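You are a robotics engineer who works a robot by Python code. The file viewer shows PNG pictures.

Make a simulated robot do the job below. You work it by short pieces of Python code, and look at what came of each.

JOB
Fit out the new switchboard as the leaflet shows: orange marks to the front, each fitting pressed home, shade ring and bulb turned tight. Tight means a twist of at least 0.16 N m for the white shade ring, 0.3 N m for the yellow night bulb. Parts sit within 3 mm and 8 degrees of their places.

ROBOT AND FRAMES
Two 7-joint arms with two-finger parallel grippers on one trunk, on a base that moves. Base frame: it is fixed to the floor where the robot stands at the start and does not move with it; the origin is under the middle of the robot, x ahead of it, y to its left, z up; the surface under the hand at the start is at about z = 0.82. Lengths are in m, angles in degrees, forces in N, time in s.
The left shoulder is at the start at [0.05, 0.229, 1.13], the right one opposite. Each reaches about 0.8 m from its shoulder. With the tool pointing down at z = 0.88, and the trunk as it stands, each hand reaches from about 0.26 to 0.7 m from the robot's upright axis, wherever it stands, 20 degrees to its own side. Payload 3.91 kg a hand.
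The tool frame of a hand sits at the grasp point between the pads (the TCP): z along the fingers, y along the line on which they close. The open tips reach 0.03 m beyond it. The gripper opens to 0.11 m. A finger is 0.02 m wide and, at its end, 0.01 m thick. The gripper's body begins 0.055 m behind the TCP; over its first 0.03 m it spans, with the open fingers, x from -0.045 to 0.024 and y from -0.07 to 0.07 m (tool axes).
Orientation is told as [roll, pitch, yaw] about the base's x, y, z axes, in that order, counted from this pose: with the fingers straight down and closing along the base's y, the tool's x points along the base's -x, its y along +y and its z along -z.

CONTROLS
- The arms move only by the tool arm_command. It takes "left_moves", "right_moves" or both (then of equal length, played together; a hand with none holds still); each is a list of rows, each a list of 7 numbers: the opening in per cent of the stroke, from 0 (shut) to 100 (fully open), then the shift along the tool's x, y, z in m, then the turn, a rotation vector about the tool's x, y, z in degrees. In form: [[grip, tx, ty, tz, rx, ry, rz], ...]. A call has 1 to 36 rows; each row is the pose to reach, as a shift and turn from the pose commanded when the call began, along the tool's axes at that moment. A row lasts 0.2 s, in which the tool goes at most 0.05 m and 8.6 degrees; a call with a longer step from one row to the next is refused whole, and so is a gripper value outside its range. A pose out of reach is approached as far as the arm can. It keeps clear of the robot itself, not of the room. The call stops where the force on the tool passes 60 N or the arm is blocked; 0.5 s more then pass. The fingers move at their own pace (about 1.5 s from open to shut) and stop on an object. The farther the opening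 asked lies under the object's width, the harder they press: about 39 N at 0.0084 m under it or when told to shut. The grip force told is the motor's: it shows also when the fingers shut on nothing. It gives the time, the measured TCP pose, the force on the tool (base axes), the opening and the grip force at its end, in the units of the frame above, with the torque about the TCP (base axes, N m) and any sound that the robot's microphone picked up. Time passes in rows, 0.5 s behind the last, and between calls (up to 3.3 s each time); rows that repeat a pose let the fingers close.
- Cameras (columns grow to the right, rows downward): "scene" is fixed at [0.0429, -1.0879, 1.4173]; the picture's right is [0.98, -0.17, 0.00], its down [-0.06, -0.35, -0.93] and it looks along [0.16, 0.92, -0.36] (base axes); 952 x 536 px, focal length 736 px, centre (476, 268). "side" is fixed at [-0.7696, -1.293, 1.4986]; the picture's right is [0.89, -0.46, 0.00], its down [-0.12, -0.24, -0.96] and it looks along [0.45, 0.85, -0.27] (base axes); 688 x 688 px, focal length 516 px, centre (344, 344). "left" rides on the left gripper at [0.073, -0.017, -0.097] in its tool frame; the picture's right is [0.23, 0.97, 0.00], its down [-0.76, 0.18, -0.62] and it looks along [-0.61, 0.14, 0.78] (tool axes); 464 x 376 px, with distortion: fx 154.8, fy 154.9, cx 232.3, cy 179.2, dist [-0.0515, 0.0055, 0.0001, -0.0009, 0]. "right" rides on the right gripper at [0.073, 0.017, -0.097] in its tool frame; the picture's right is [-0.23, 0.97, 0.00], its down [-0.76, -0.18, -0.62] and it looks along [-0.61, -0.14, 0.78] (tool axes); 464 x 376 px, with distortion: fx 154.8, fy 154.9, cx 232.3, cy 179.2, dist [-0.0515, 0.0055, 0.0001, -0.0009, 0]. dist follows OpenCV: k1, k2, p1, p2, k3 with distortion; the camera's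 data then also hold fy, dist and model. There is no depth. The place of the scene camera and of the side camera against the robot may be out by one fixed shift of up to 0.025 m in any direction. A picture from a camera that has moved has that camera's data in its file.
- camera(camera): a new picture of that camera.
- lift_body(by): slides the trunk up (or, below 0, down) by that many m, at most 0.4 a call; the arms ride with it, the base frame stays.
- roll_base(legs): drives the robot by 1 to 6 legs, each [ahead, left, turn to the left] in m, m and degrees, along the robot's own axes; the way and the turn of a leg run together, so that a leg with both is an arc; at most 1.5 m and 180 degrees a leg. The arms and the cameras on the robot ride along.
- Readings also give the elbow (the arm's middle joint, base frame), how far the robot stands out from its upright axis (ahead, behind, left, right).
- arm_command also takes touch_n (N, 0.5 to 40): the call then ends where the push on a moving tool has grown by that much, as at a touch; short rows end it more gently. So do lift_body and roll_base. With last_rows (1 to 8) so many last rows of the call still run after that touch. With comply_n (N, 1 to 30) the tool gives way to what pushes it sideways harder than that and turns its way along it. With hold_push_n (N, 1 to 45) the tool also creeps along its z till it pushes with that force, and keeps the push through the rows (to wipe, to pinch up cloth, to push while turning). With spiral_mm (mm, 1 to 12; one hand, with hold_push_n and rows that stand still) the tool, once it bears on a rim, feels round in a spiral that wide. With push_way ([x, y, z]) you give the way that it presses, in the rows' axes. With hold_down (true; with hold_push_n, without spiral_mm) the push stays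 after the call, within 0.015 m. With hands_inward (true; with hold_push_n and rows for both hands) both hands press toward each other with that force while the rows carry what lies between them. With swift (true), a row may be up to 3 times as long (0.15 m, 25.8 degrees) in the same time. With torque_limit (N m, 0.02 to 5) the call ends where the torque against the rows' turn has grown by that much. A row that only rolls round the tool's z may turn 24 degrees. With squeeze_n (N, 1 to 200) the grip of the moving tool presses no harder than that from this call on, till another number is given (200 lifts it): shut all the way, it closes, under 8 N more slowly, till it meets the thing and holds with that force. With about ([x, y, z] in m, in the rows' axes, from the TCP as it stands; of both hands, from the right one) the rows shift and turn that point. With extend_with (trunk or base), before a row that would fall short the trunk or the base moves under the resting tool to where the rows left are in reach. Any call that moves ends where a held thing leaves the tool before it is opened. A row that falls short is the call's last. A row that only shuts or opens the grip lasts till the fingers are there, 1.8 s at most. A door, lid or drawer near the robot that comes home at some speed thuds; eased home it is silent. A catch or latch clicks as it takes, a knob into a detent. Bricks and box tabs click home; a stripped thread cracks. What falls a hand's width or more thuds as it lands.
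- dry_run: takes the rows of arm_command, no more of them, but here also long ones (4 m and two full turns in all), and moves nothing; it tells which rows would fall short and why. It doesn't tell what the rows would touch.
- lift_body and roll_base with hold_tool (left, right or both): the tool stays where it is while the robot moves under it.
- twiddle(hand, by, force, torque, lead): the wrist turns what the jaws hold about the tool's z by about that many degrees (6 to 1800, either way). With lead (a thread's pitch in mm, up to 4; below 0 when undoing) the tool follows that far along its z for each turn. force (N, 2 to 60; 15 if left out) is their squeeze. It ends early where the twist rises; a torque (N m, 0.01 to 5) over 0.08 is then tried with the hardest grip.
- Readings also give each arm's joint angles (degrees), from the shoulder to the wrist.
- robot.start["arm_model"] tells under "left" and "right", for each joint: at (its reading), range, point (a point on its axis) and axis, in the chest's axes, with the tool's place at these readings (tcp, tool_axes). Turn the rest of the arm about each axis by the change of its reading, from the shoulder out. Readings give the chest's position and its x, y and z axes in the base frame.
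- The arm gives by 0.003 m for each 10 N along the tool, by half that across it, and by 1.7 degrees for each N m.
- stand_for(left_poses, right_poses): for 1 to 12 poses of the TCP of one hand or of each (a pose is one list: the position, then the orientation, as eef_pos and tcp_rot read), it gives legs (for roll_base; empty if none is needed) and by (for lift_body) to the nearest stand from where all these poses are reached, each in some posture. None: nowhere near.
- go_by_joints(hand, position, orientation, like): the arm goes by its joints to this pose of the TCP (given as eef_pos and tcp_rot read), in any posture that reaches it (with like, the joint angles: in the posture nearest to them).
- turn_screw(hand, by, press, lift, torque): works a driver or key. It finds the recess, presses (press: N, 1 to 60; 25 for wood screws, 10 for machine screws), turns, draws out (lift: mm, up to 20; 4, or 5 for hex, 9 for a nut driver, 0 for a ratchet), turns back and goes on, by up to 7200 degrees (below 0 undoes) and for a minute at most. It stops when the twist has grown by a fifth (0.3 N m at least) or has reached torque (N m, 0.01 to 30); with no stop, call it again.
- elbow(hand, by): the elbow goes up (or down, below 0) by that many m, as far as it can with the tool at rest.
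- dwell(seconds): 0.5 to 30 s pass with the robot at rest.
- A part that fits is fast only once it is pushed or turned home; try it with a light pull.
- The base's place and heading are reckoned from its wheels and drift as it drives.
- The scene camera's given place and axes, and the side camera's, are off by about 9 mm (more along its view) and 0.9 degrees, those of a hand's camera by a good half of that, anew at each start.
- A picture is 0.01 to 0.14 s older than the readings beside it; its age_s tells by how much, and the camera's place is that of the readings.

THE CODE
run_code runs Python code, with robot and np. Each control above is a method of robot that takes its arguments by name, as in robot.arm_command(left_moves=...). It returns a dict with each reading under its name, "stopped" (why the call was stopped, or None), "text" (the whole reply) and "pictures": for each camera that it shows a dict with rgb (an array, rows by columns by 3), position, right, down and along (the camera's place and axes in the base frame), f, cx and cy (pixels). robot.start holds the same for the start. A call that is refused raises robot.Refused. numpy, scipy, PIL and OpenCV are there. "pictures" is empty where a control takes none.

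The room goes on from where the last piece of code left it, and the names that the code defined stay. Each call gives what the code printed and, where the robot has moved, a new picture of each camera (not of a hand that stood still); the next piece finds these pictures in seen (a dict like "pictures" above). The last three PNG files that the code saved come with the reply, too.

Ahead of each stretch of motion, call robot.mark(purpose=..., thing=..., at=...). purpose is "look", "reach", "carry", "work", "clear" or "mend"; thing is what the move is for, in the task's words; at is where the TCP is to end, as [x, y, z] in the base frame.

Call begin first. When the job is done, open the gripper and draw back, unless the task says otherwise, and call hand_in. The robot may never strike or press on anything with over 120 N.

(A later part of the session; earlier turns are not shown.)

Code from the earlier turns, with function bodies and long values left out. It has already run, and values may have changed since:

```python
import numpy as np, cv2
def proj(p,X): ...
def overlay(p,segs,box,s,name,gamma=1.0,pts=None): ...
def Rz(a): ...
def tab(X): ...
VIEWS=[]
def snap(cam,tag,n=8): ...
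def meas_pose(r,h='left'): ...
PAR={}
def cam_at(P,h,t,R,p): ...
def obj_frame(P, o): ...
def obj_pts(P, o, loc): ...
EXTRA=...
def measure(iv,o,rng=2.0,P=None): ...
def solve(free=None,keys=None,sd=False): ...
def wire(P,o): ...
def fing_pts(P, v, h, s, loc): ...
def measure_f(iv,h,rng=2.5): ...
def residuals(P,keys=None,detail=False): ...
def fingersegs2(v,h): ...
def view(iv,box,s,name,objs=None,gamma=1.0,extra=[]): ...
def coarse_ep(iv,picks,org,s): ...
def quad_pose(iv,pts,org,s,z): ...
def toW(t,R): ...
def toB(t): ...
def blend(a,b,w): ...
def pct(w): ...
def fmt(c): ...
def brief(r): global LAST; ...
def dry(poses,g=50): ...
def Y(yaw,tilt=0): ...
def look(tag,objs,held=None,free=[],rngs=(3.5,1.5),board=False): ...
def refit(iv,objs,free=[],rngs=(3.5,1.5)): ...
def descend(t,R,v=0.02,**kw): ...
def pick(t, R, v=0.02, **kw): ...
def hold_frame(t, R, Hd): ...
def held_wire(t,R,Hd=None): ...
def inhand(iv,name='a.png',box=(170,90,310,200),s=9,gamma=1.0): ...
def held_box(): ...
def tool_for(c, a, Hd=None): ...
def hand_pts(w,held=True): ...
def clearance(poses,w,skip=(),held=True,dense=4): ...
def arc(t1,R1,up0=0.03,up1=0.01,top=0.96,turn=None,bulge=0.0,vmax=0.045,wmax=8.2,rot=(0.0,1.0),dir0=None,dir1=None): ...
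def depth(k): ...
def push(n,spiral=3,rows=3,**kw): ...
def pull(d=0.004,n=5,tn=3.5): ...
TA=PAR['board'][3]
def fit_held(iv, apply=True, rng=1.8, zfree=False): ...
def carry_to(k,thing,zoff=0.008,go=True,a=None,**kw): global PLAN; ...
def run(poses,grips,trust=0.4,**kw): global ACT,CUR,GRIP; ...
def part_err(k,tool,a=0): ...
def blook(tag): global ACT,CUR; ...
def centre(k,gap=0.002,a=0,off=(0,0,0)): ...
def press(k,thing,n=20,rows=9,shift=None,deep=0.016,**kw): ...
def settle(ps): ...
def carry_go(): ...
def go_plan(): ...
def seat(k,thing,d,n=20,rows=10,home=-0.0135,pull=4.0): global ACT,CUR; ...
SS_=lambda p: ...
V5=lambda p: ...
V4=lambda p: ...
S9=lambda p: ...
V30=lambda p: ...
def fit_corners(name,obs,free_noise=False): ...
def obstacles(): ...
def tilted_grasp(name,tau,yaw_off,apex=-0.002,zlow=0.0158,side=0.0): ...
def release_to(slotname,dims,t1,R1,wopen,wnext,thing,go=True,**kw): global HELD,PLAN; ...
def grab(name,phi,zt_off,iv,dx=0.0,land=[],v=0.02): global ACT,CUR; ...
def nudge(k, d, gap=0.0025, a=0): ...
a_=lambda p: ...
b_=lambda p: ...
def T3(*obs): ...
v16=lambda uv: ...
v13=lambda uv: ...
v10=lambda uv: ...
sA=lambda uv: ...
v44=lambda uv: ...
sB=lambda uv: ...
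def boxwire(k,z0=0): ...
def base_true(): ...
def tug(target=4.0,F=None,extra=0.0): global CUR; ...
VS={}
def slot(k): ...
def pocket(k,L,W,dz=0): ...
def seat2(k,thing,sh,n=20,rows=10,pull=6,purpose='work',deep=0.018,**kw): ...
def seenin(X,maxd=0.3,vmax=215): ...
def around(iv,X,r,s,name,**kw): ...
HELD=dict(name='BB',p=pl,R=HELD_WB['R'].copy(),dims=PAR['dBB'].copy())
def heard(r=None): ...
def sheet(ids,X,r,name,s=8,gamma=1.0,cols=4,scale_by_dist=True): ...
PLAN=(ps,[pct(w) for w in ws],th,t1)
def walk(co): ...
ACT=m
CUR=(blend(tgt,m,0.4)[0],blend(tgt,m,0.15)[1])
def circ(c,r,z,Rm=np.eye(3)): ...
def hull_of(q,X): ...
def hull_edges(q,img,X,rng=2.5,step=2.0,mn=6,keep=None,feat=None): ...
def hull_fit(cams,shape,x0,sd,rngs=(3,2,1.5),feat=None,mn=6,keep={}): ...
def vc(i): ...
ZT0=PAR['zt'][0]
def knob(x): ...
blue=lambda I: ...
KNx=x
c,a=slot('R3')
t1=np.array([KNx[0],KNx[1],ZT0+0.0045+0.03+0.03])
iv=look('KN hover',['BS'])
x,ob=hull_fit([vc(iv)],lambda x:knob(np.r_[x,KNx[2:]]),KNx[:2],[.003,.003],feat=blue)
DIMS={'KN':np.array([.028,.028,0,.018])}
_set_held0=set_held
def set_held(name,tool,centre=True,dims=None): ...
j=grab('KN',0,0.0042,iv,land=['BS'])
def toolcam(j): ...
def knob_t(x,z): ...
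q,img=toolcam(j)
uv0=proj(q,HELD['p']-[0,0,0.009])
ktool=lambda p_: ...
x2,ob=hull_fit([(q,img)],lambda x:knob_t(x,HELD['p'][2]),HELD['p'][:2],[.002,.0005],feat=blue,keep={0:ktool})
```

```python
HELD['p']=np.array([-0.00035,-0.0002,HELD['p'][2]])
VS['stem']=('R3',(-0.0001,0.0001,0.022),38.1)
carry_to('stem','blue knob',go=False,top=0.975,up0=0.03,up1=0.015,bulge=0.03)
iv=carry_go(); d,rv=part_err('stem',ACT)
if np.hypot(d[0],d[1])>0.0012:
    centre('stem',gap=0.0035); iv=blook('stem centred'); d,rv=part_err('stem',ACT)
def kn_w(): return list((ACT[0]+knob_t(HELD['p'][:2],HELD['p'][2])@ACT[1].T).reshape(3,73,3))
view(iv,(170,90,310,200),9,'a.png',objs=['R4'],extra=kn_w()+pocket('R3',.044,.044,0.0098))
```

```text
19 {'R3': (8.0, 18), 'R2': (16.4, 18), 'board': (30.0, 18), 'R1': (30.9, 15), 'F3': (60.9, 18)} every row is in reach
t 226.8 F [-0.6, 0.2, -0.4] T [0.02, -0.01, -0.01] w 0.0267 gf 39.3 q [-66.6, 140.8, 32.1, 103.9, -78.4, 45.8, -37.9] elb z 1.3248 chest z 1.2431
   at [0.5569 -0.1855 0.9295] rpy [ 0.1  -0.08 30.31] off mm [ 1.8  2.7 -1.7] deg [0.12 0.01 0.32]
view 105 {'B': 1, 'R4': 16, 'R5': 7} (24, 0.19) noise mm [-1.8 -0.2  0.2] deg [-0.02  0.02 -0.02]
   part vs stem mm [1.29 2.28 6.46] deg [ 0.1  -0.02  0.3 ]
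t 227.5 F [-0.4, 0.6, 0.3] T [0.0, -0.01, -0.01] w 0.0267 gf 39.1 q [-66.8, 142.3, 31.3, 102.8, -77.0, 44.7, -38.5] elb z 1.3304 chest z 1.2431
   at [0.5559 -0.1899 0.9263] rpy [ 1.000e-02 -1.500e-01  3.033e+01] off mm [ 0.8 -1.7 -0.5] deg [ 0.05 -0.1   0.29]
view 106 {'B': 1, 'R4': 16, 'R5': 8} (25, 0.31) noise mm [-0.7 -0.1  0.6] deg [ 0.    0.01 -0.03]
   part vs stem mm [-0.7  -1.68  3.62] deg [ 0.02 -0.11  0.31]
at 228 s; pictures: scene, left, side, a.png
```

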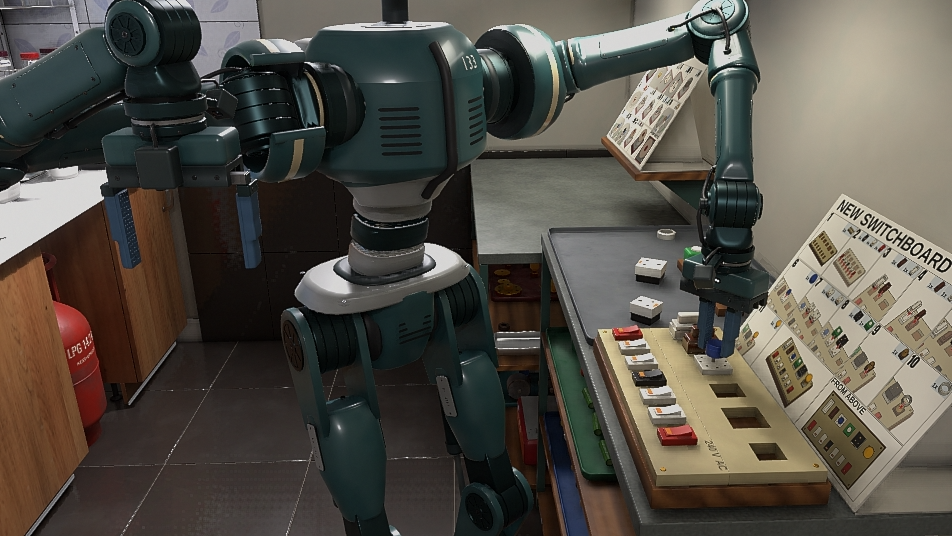

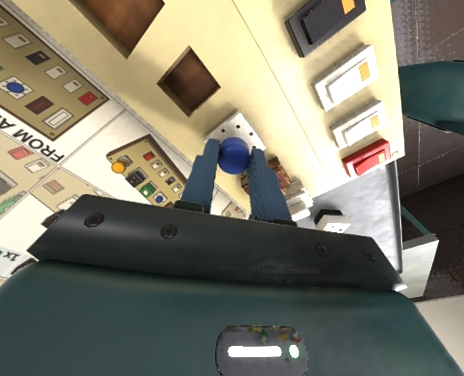

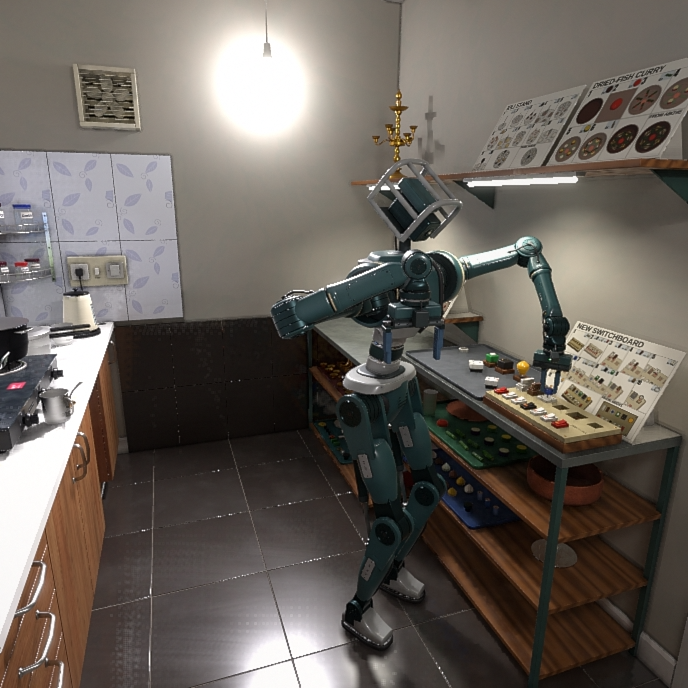

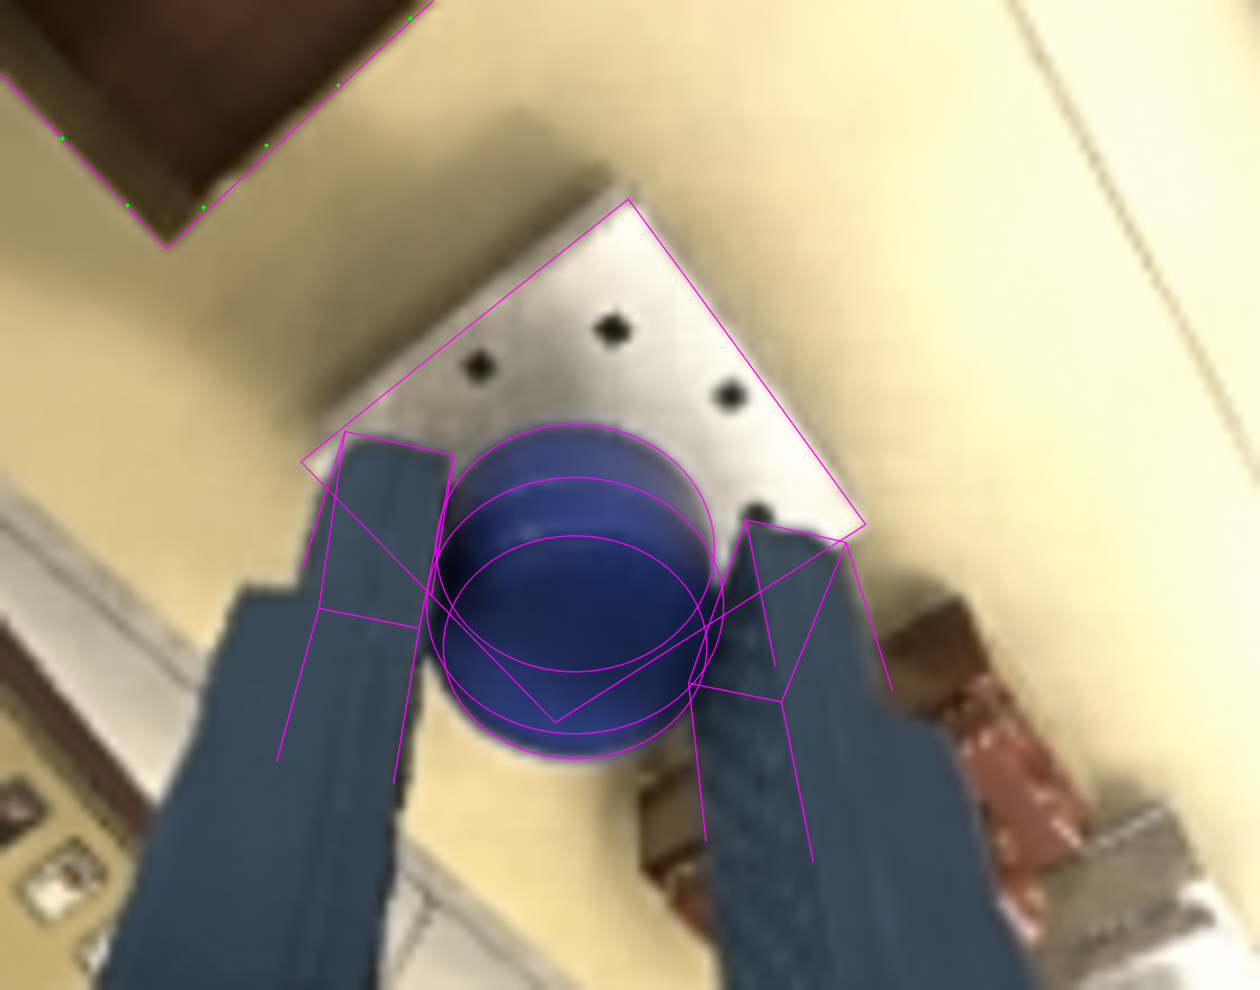

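```python
print(LAST['left_elbow'],tab(toW(np.array(LAST['left_elbow']),np.eye(3))[0]))
p=(CUR[0]-Rz(30)@[d[0],d[1],0.0008],CUR[1]); r=run([p,p,p],0,trust=0.1)
iv=blook('stem centred 2'); d,rv=part_err('stem',ACT)
```

```text
[0.6186, 0.0251, 1.3304] [0.60957723 0.10356811 1.3304    ]
t 228.2 F [0.8, 0.3, -0.2] T [0.0, -0.01, 0.0] w 0.0267 gf 38.8 q [-66.7, 142.2, 31.1, 103.1, -77.3, 44.6, -38.2] elb z 1.3261 chest z 1.2432 left_mean force: [-0.24, 0.44, 0.15]
   at [0.5564 -0.1888 0.9268] rpy [ 0.11 -0.07 30.3 ] off mm [ 1.4 -0.6  0.7] deg [0.09 0.03 0.22]
view 107 {'B': 1, 'R4': 16, 'R5': 7} (24, 0.26) noise mm [-1.7 -0.1  0. ] deg [-0.    0.02 -0.03]
   part vs stem mm [-0.66 -0.31  3.6 ] deg [ 0.12 -0.02  0.29]
at 228 s; pictures: scene, side
```

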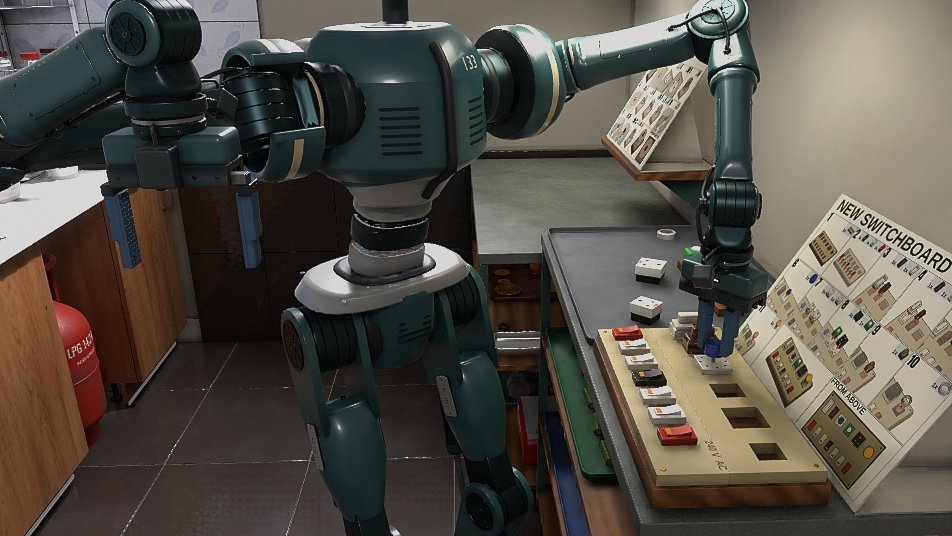

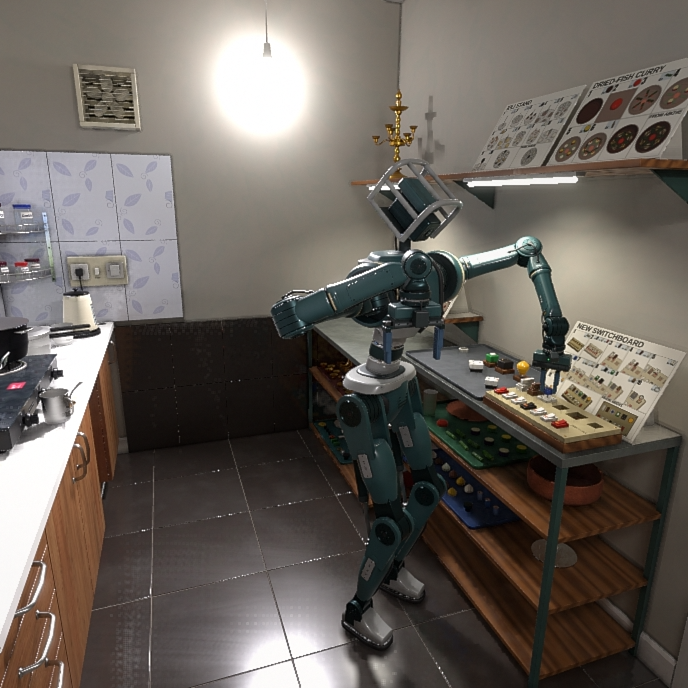

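```python
sh=Rz(TA).T@(-Rz(30)@[d[0],d[1],0])
r,iv,d,f=seat2('stem','blue knob',sh,n=13,rows=9,pull=0,squeeze_n=15,deep=0.015)
view(iv,(170,90,310,200),9,'a.png',objs=['R4'],extra=kn_w()+pocket('R3',.044,.044,0.0098))
```

```text
t 229.2 F [-0.7, 0.1, 9.9] T [0.03, 0.04, -0.04] w 0.027 gf 17.3 q [-67.2, 145.0, 28.0, 102.0, -75.5, 40.5, -38.7] elb z 1.3288 chest z 1.2438 left_mean force: [-0.16, 1.11, 3.27] left hand out of reach, approached as far as the arm can: row 4 (row 4: joint 1, 2 at its end (1 is at the shoulder); short by 0.0 m and 0.0 degrees) heard: snap
   at [0.5559 -0.1884 0.9146] rpy [-9.000e-02  2.000e-02  3.032e+01] off mm [  0.8  -0.2 -12.3] deg [-0.14  0.01  0.21]
view 108 {'B': 1, 'R4': 16, 'R5': 7} (24, 0.24) noise mm [-1.6 -0.2 -0.1] deg [-0.    0.02 -0.02]
   part vs stem mm [-0.85 -0.   -8.76] deg [-0.08  0.07  0.32]
at 229 s; pictures: scene, left, side, a.png
```

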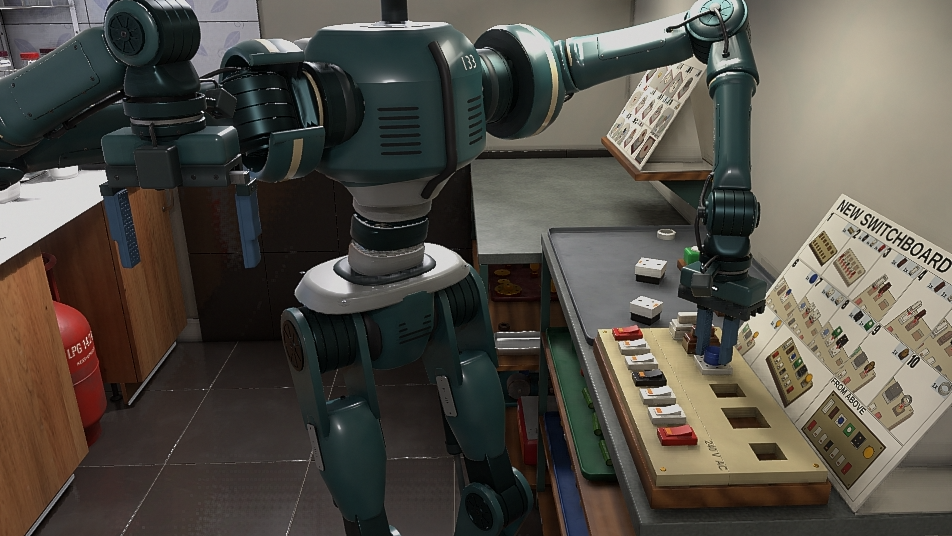

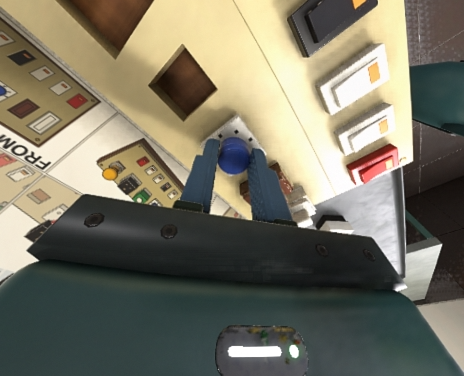

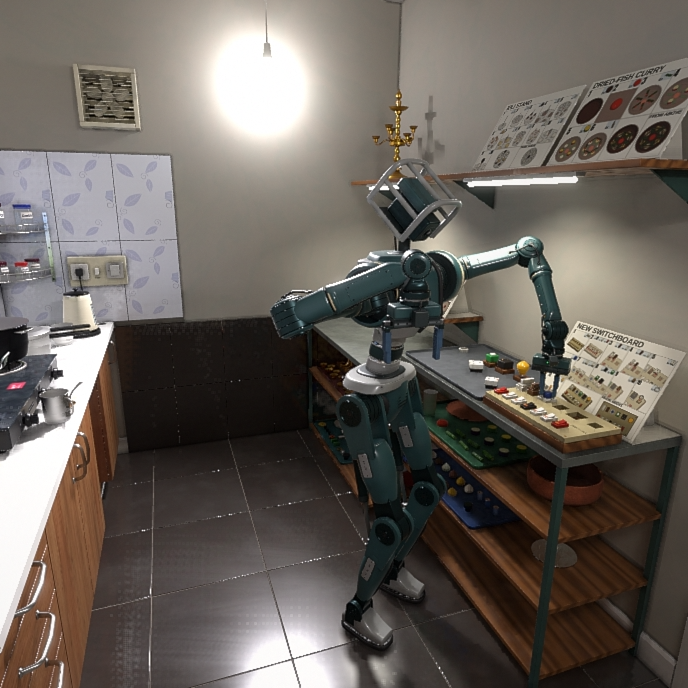

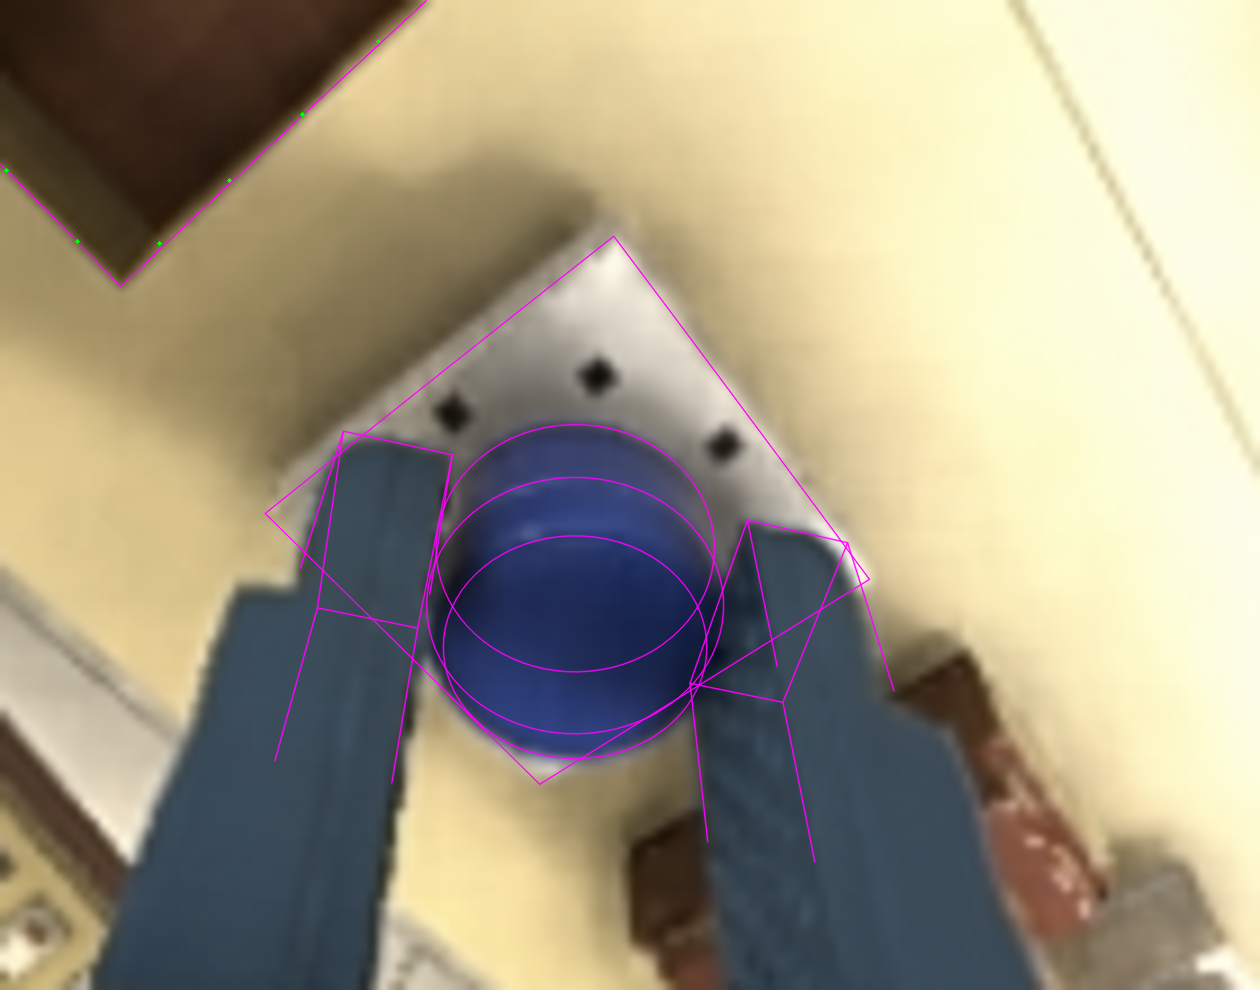

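```python
F=r['left_force'][2]; z=ACT[0][2]; CUR=(np.array([CUR[0][0],CUR[0][1],z-F*0.0003]),CUR[1])
p=(np.array([CUR[0][0],CUR[0][1],z+0.0012]),CUR[1]); z0=toW(*meas_pose(LAST))[0][2]
r=run([blend(CUR,p,0.75),p,p],0,trust=0.0); f=r['left_force'][2]; print(f,(ACT[0][2]-z0)*1000,heard())
CUR=(np.array([p[0][0],p[0][1],z-f*0.0003]),CUR[1])
snap('scene','KN on'); isc=len(VIEWS)-1; c,a=slot('R3')
view(isc,(688,335,742,385),18,'a.png',objs=[],extra=[circ(c,0.014,z_) for z_ in (0.0098,0.0132)],gamma=0.8)
```

```text
t 229.9 F [-2.0, 0.2, 4.3] T [0.02, 0.05, 0.04] w 0.027 gf 17.5 q [-65.8, 146.7, 25.7, 102.2, -73.0, 38.8, -39.7] elb z 1.3348 chest z 1.2429
   at [0.5560 -0.1884 0.9146] rpy [1.000e-02 4.000e-02 3.034e+01] off mm [ 1.6  0.1 -1.1] deg [-0.04  0.07  0.2 ]
4.3 0.0058110423638568776 []
at 230 s; pictures: scene, side, a.png
```

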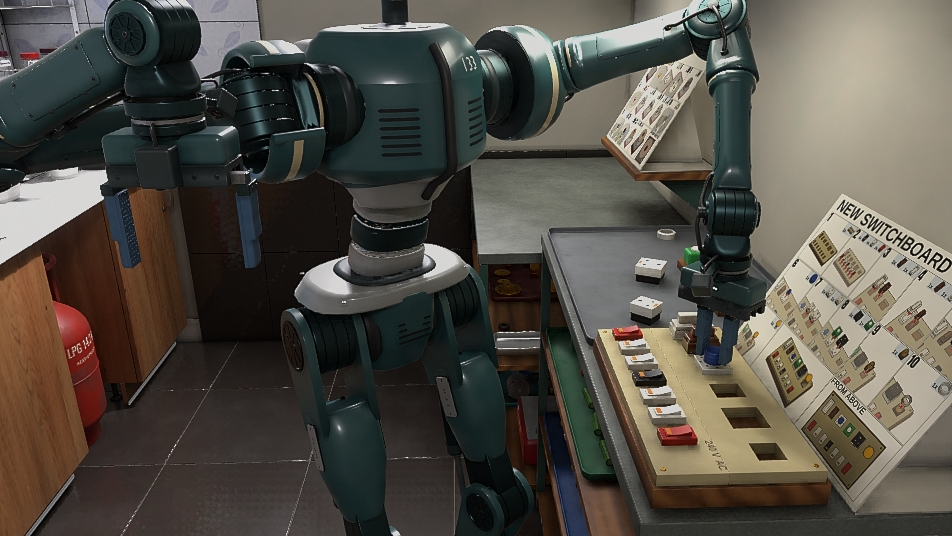

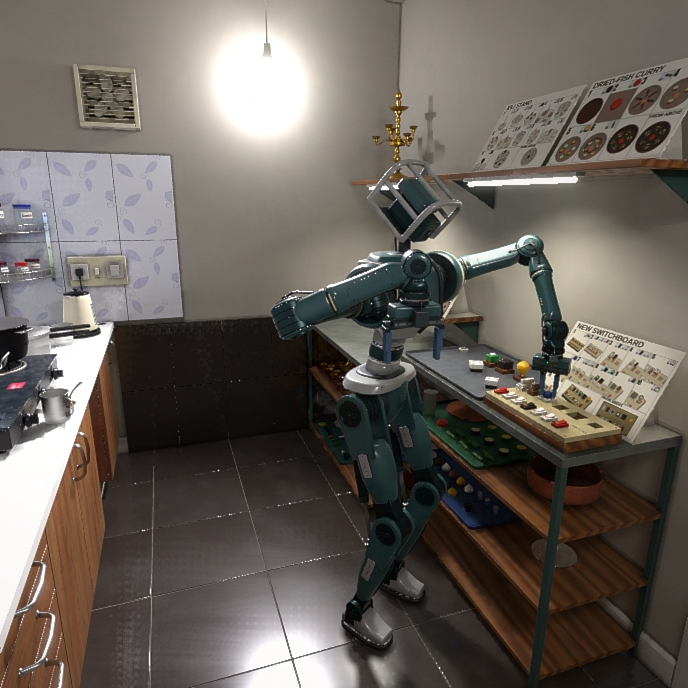

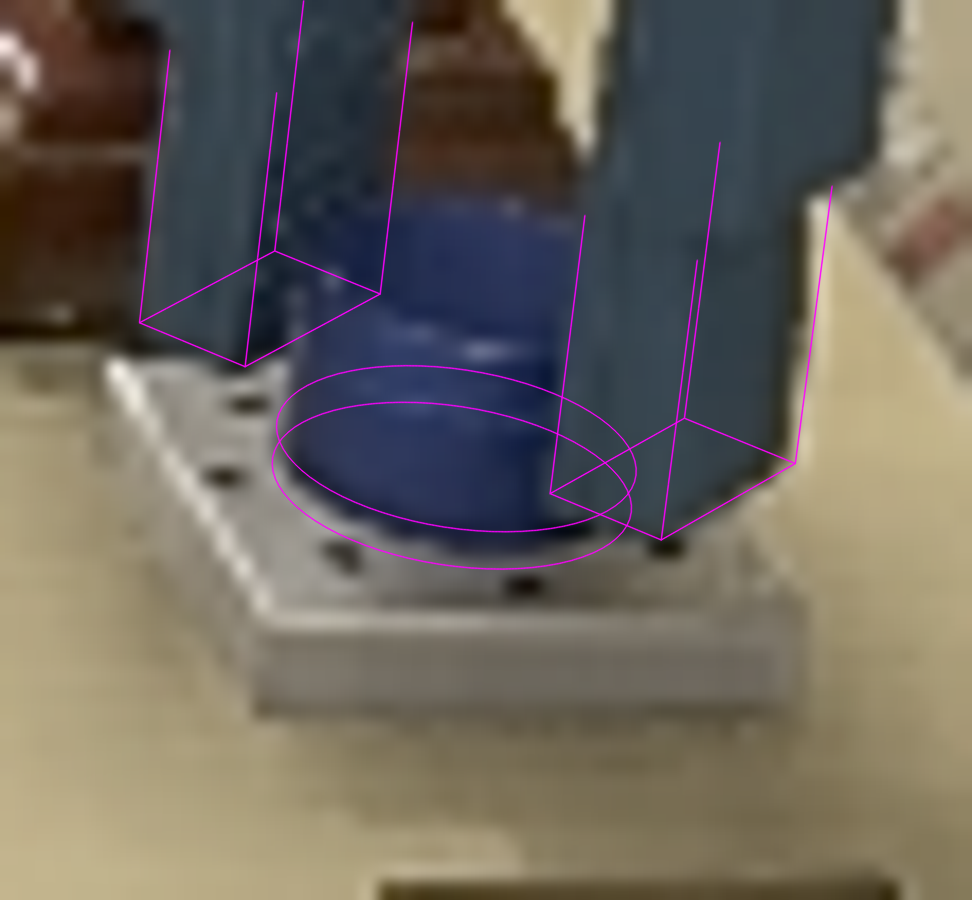

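```python
p=(CUR[0]+[-0.0002,0,0.0024],CUR[1]); z0=toW(*meas_pose(LAST))[0][2]
r=run([p,p,p],0,trust=0.0); f=r['left_force'][2]; print(f,(ACT[0][2]-z0)*1000,heard())
CUR=(np.array([p[0][0],p[0][1],z-f*0.0003]),CUR[1])
p=PAR['SS']; print(p); t1=np.array([p[0],p[1],ZT0+0.0175+0.03+0.035])
release_to('R3',(.044,.044,.030),t1,Y(p[2]),0.038,0.058,'small socket',go=False,top=0.975,up0=0.035,turn=99,bulge=0.0)
print(dry(PLAN[0]+[(t1-[0,0,0.035],Y(p[2]))]))
```

```text
t 230.6 F [-3.4, -1.4, -3.2] T [-0.05, 0.05, 0.03] w 0.027 gf 17.5 q [-66.6, 145.4, 27.2, 102.3, -74.8, 39.9, -38.9] elb z 1.3332 chest z 1.2444 left_mean force: [-2.41, -1.52, -2.25]
   at [0.5560 -0.1883 0.9146] rpy [ 0.    0.06 30.33] off mm [ 1.9  0.2 -1. ] deg [-0.06  0.08  0.15]
-3.2 0.030011895018278167 []
[5.57960773e-01 7.11030589e-02 1.28940346e+02]
16 {'R3': (0.0, 0), 'R2': (12.4, 1), 'SS': (21.5, 15), 'board': (21.5, 0), 'R1': (40.6, 4)} every row is in reach
every row is in reach
at 231 s; pictures: scene, side
```

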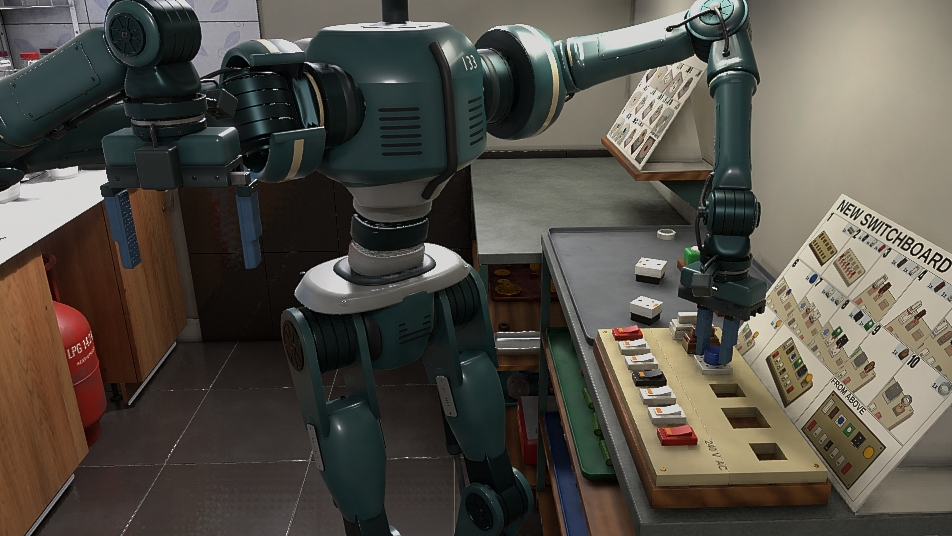

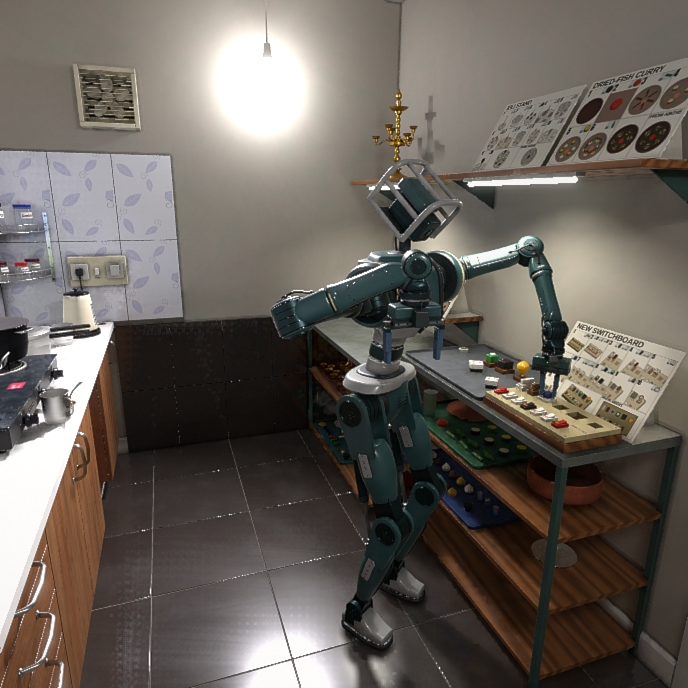

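```python
def go_plan(**kw):
    ps,gs,thing,t1=PLAN
    robot.mark(purpose='reach',thing=thing,at=toB(np.asarray(t1)-[0,0,0.032]))
    return run(settle(ps),gs+gs[-1:]*2,**kw)
go_plan(squeeze_n=200); print(heard())
iv=look('SS hover',['SS','BS','B'],free=['SS'])
view(iv,(150,70,330,210),7,'a.png',gamma=1.3)
```

```text
t 235.2 F [0.3, 0.3, 0.2] T [0.0, 0.0, 0.03] w 0.0581 gf 0.1 q [-12.1, 110.4, -39.4, 135.1, -116.4, 40.3, 62.3] elb z 1.3323 chest z 1.2438
   at [0.5600 0.0714 0.9081] rpy [ -0.2   -0.16 128.7 ] off mm [2.  0.2 0.6] deg [ 0.25 -0.05 -0.24]
[]
view 110 {'SS': 16, 'BS': 7} (89, 0.39) noise mm [ 0.  -0.2 -0.5] deg [-0.03  0.01 -0.04] ('SS', [0.5581, 0.0709, 129.0069])
at 235 s; pictures: scene, left, side, a.png
```

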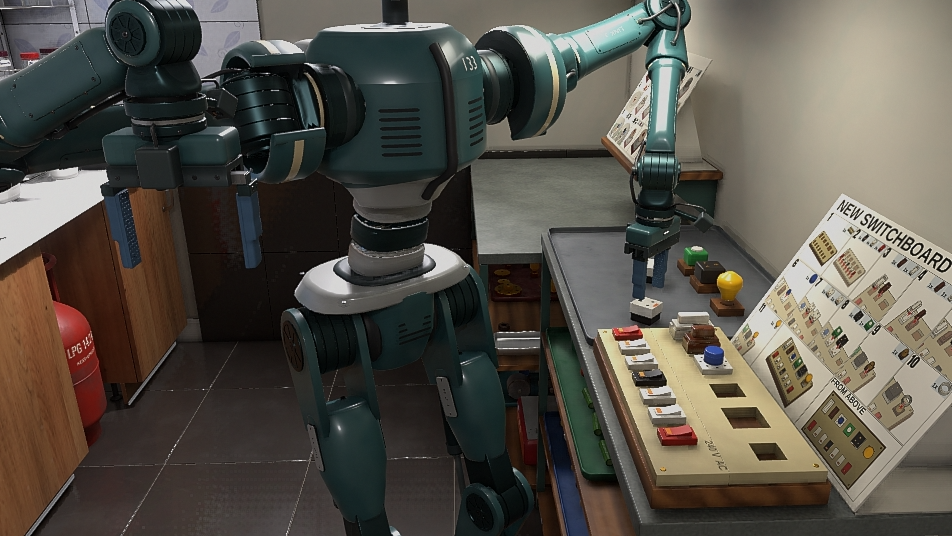

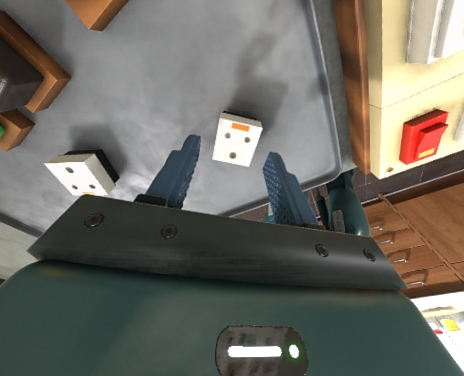

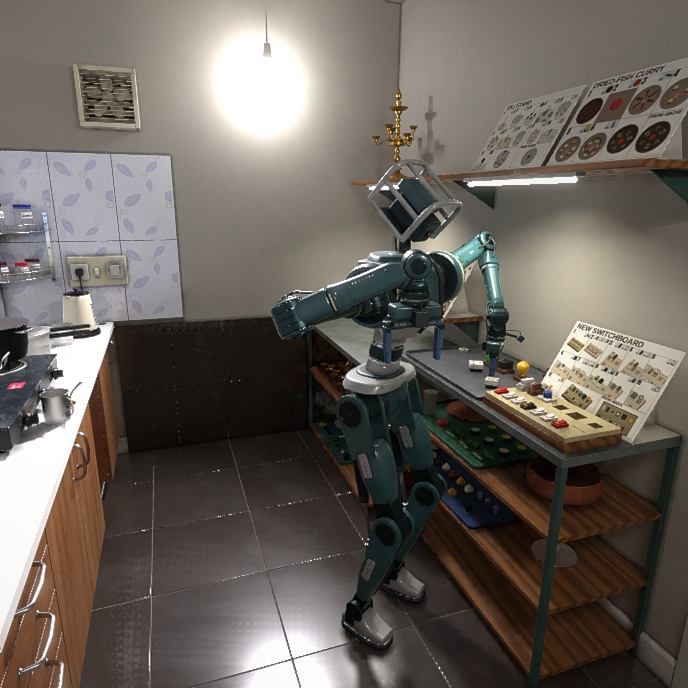

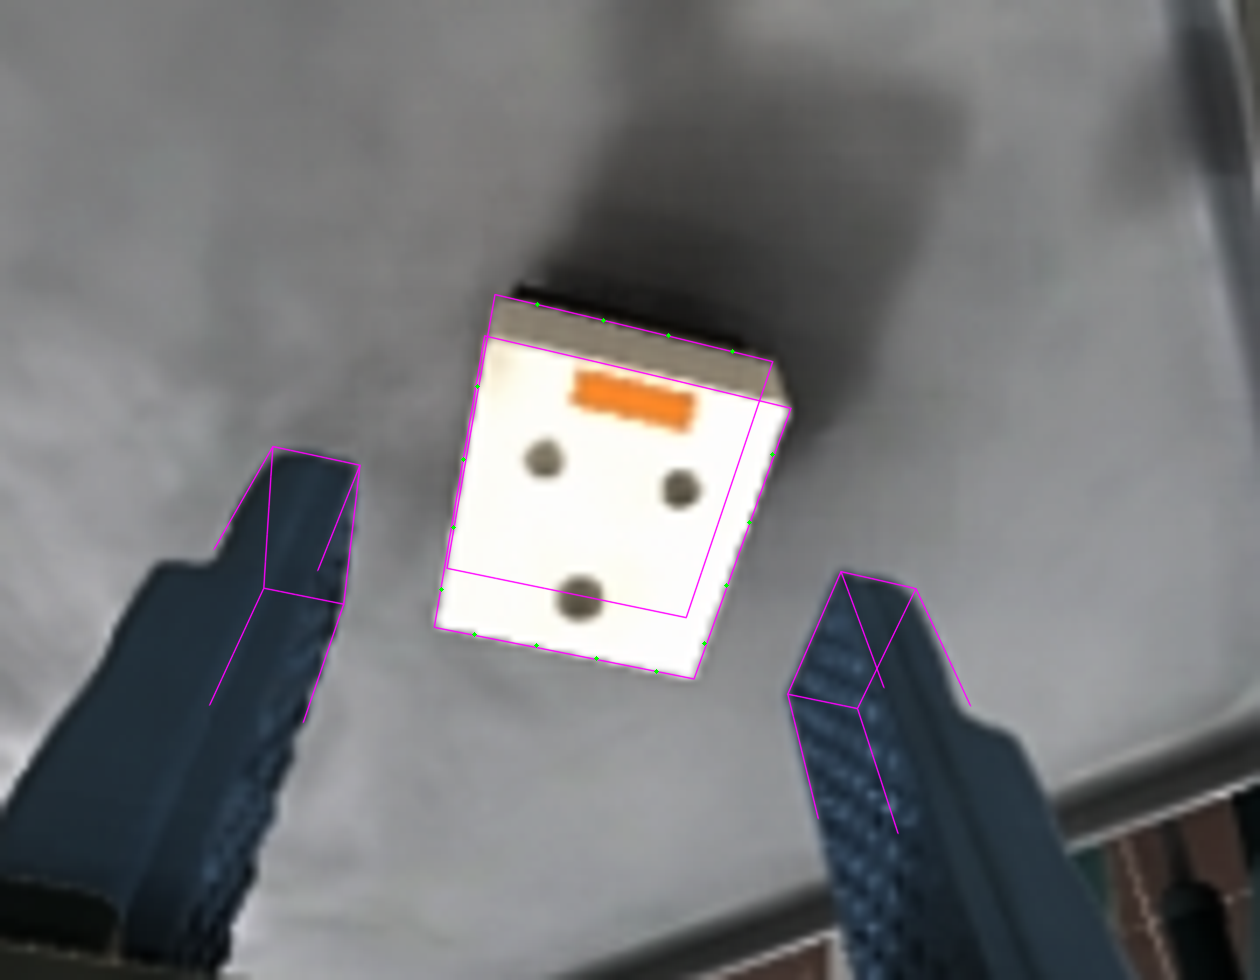

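```python
j=grab('SS',0,0.0185,iv,land=['BS'])
fit_held(j); inhand(j,box=(150,70,330,210),s=7,gamma=1.3)
carry_to('R4','small socket',go=False,top=0.985,up0=0.04,up1=0.02,turn=-137,bulge=0.0,rot=(0.0,0.97))
ps=PLAN[0]; print(dry(ps+[(ps[-1][0]-[0,0,0.032],ps[-1][1])],0))
```

```text
t 237.2 F [-0.2, 0.7, 0.4] T [-0.02, 0.01, 0.01] w 0.0395 gf 38.7 q [-14.5, 102.1, -38.9, 131.3, -122.4, 43.4, 63.0] elb z 1.2913 chest z 1.2438 left_mean force: [0.38, -0.04, 0.41]
   at [0.5584 0.0711 0.8741] rpy [ 0.0000e+00 -4.0000e-02  1.2898e+02] off mm [0.4 0.2 0.6] deg [ 0.03  0.03 -0.03]
Traceback (most recent call last):
  File "code20", line 34, in refit
    s=solve([k]+list(free),keys)
  File "code18", line 133, in solve
    r=residuals(mk(z),keys); w=1/np.sqrt(1+(r/1.5)**2)
  File "code19", line 31, in residuals
    r=_res0(P,keys,detail); ex=[]
  File "code18", line 126, in residuals
    return det if detail else np.concatenate(r)
                              ~~~~~~~~~~~~~~^^^
ValueError: need at least one array to concatenate
at 237 s; pictures: scene, left, side
```

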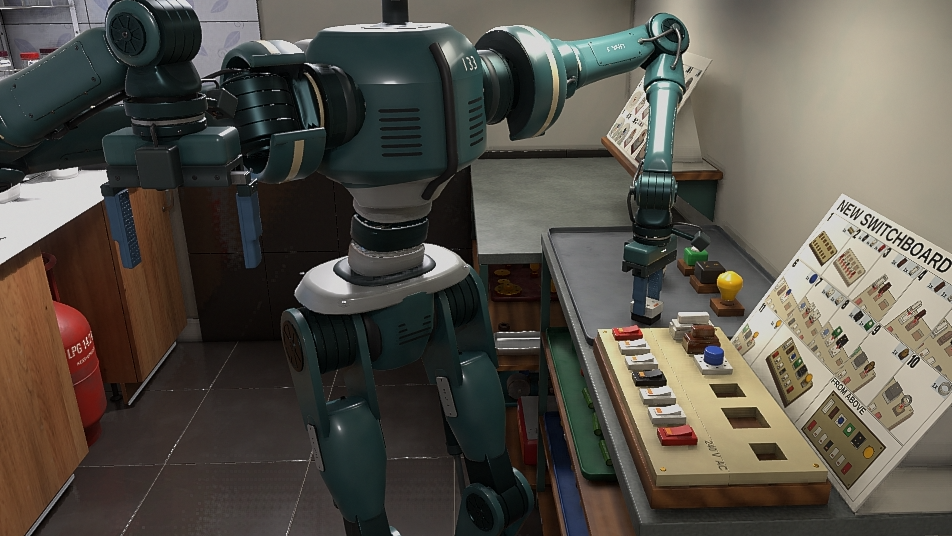

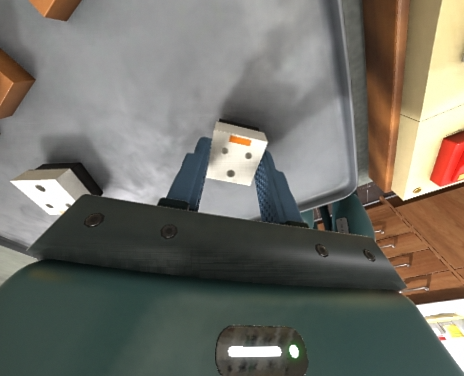

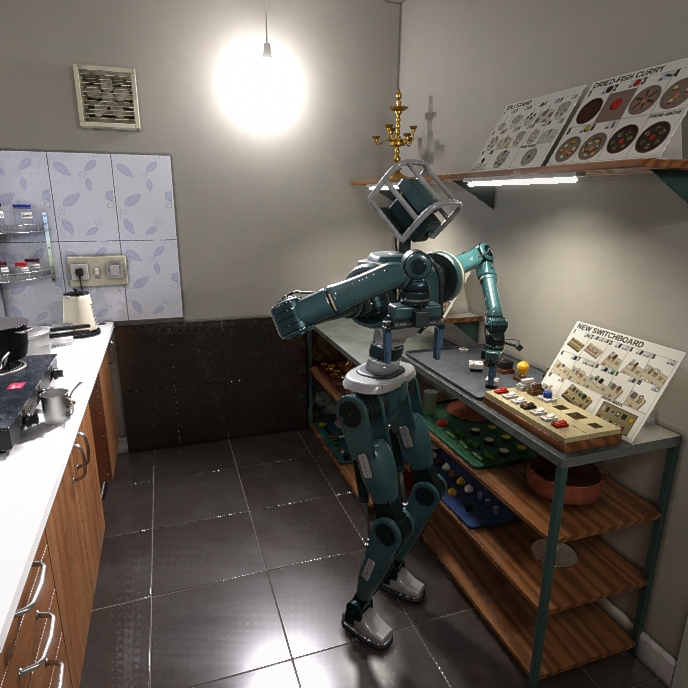

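```python
_refit0=refit
def refit(iv,objs,free=[],rngs=(3.5,1.5)):
    try: return _refit0(iv,objs,free,rngs)
    except ValueError: print('view',iv,'no landmarks')
j=len(VIEWS)-1; tg=(ACT[0]+[0,-0.0002,-0.0005],ACT[1]); CUR=(tg[0],CUR[1]); ACT=tg
set_held('SS',tg); VIEWS[j]['held']=held_box()
fit_held(j); inhand(j,box=(150,70,330,210),s=7,gamma=1.3)
carry_to('R4','small socket',go=False,top=0.985,up0=0.04,up1=0.02,turn=-137,bulge=0.0,rot=(0.0,0.97))
ps=PLAN[0]; print(dry(ps+[(ps[-1][0]-[0,0,0.032],ps[-1][1])],0))
```

```text
held SS [-0.2  0.  48.6]
   near-low [1.34]   far-top [1.55 1.82 1.6  1.55] -> dx mm 1.46
21 {'board': (8.0, 20), 'R3': (11.3, 20), 'R2': (30.3, 15), 'R1': (30.8, 8), 'F4': (59.1, 19)} every row is in reach
every row is in reach
at 237 s; pictures: scene, side, a.png
```

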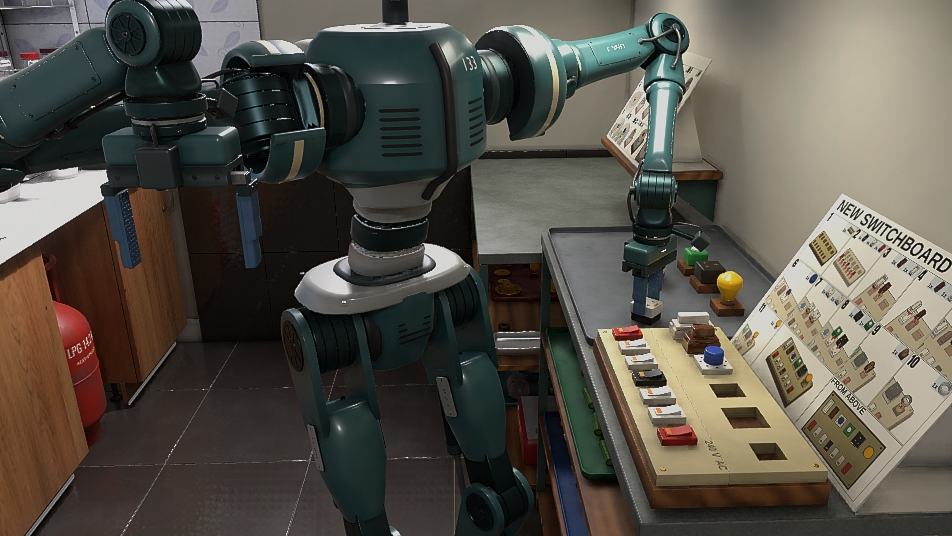

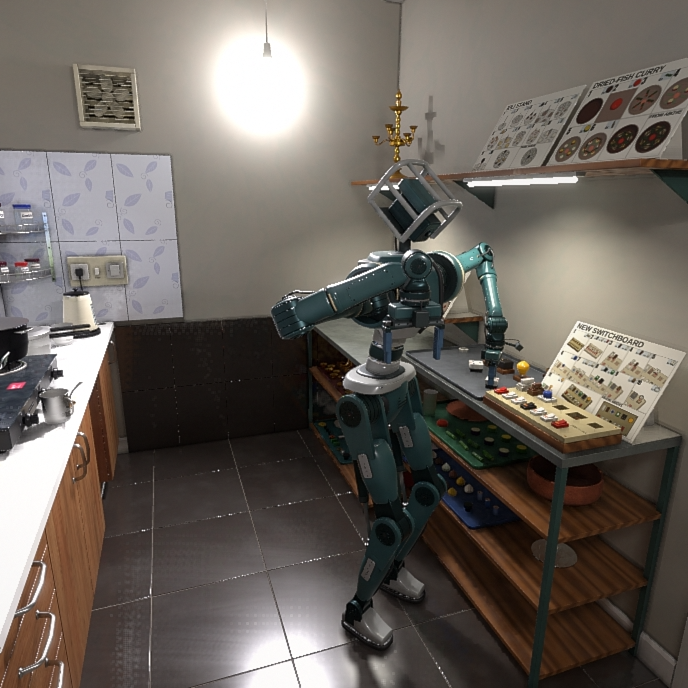

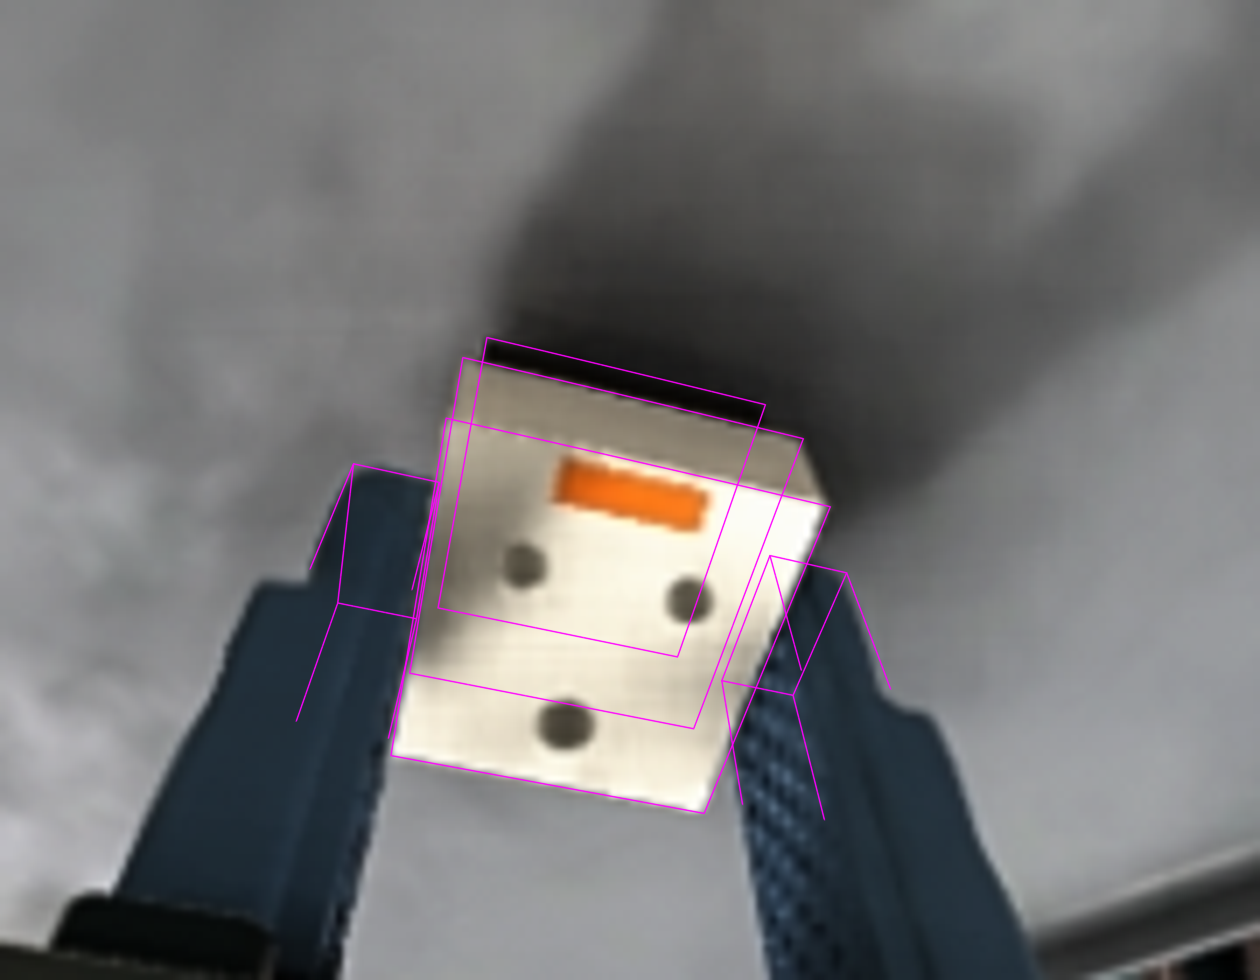

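```python
jSS=j; HELD_SS=dict(HELD)
iv=carry_go(); d,rv=part_err('R4',ACT); fit_held(iv,apply=False)
if np.hypot(d[0],d[1])>0.0014:
    centre('R4',gap=0.004); iv=blook('R4 centred'); d,rv=part_err('R4',ACT)
inhand(iv,gamma=1.2)
```

```text
t 243.2 F [-0.3, -0.3, -0.3] T [0.01, -0.03, 0.0] w 0.0395 gf 38.9 q [57.4, 40.8, -66.3, 90.2, -114.0, 91.1, -82.6] elb z 1.1153 chest z 1.244
   at [0.5478 -0.2523 0.9250] rpy [ 0.1   0.06 -8.06] off mm [ 0.1 -0.5  1.6] deg [0.11 0.08 0.05]
view 112 {'B': 4, 'R5': 14, 'R6': 16} (34, 0.36) noise mm [-1.6  0.1 -0.9] deg [ 0.    0.01 -0.04]
   part vs R4 mm [-1.62 -0.44  8.73] deg [0.1  0.11 0.01]
   near-low [ 0.07  0.02 -0.05 -0.11]   far-top [] -> dx mm -0.02
t 244.1 F [0.3, 0.7, -0.4] T [0.01, 0.01, -0.02] w 0.0395 gf 39.2 q [57.0, 40.9, -66.5, 89.8, -114.3, 90.4, -83.0] elb z 1.118 chest z 1.244
   at [0.5480 -0.2516 0.9198] rpy [ 0.08  0.08 -8.1 ] off mm [0.2 0.3 0.4] deg [0.08 0.09 0.01]
view 113 {'B': 3, 'R5': 14, 'R6': 16} (33, 0.38) noise mm [-0.2  0.  -1. ] deg [-0.01 -0.01 -0.02]
   part vs R4 mm [-0.03  0.33  3.42] deg [ 0.07  0.1  -0.01]
at 244 s; pictures: scene, left, side, a.png
```

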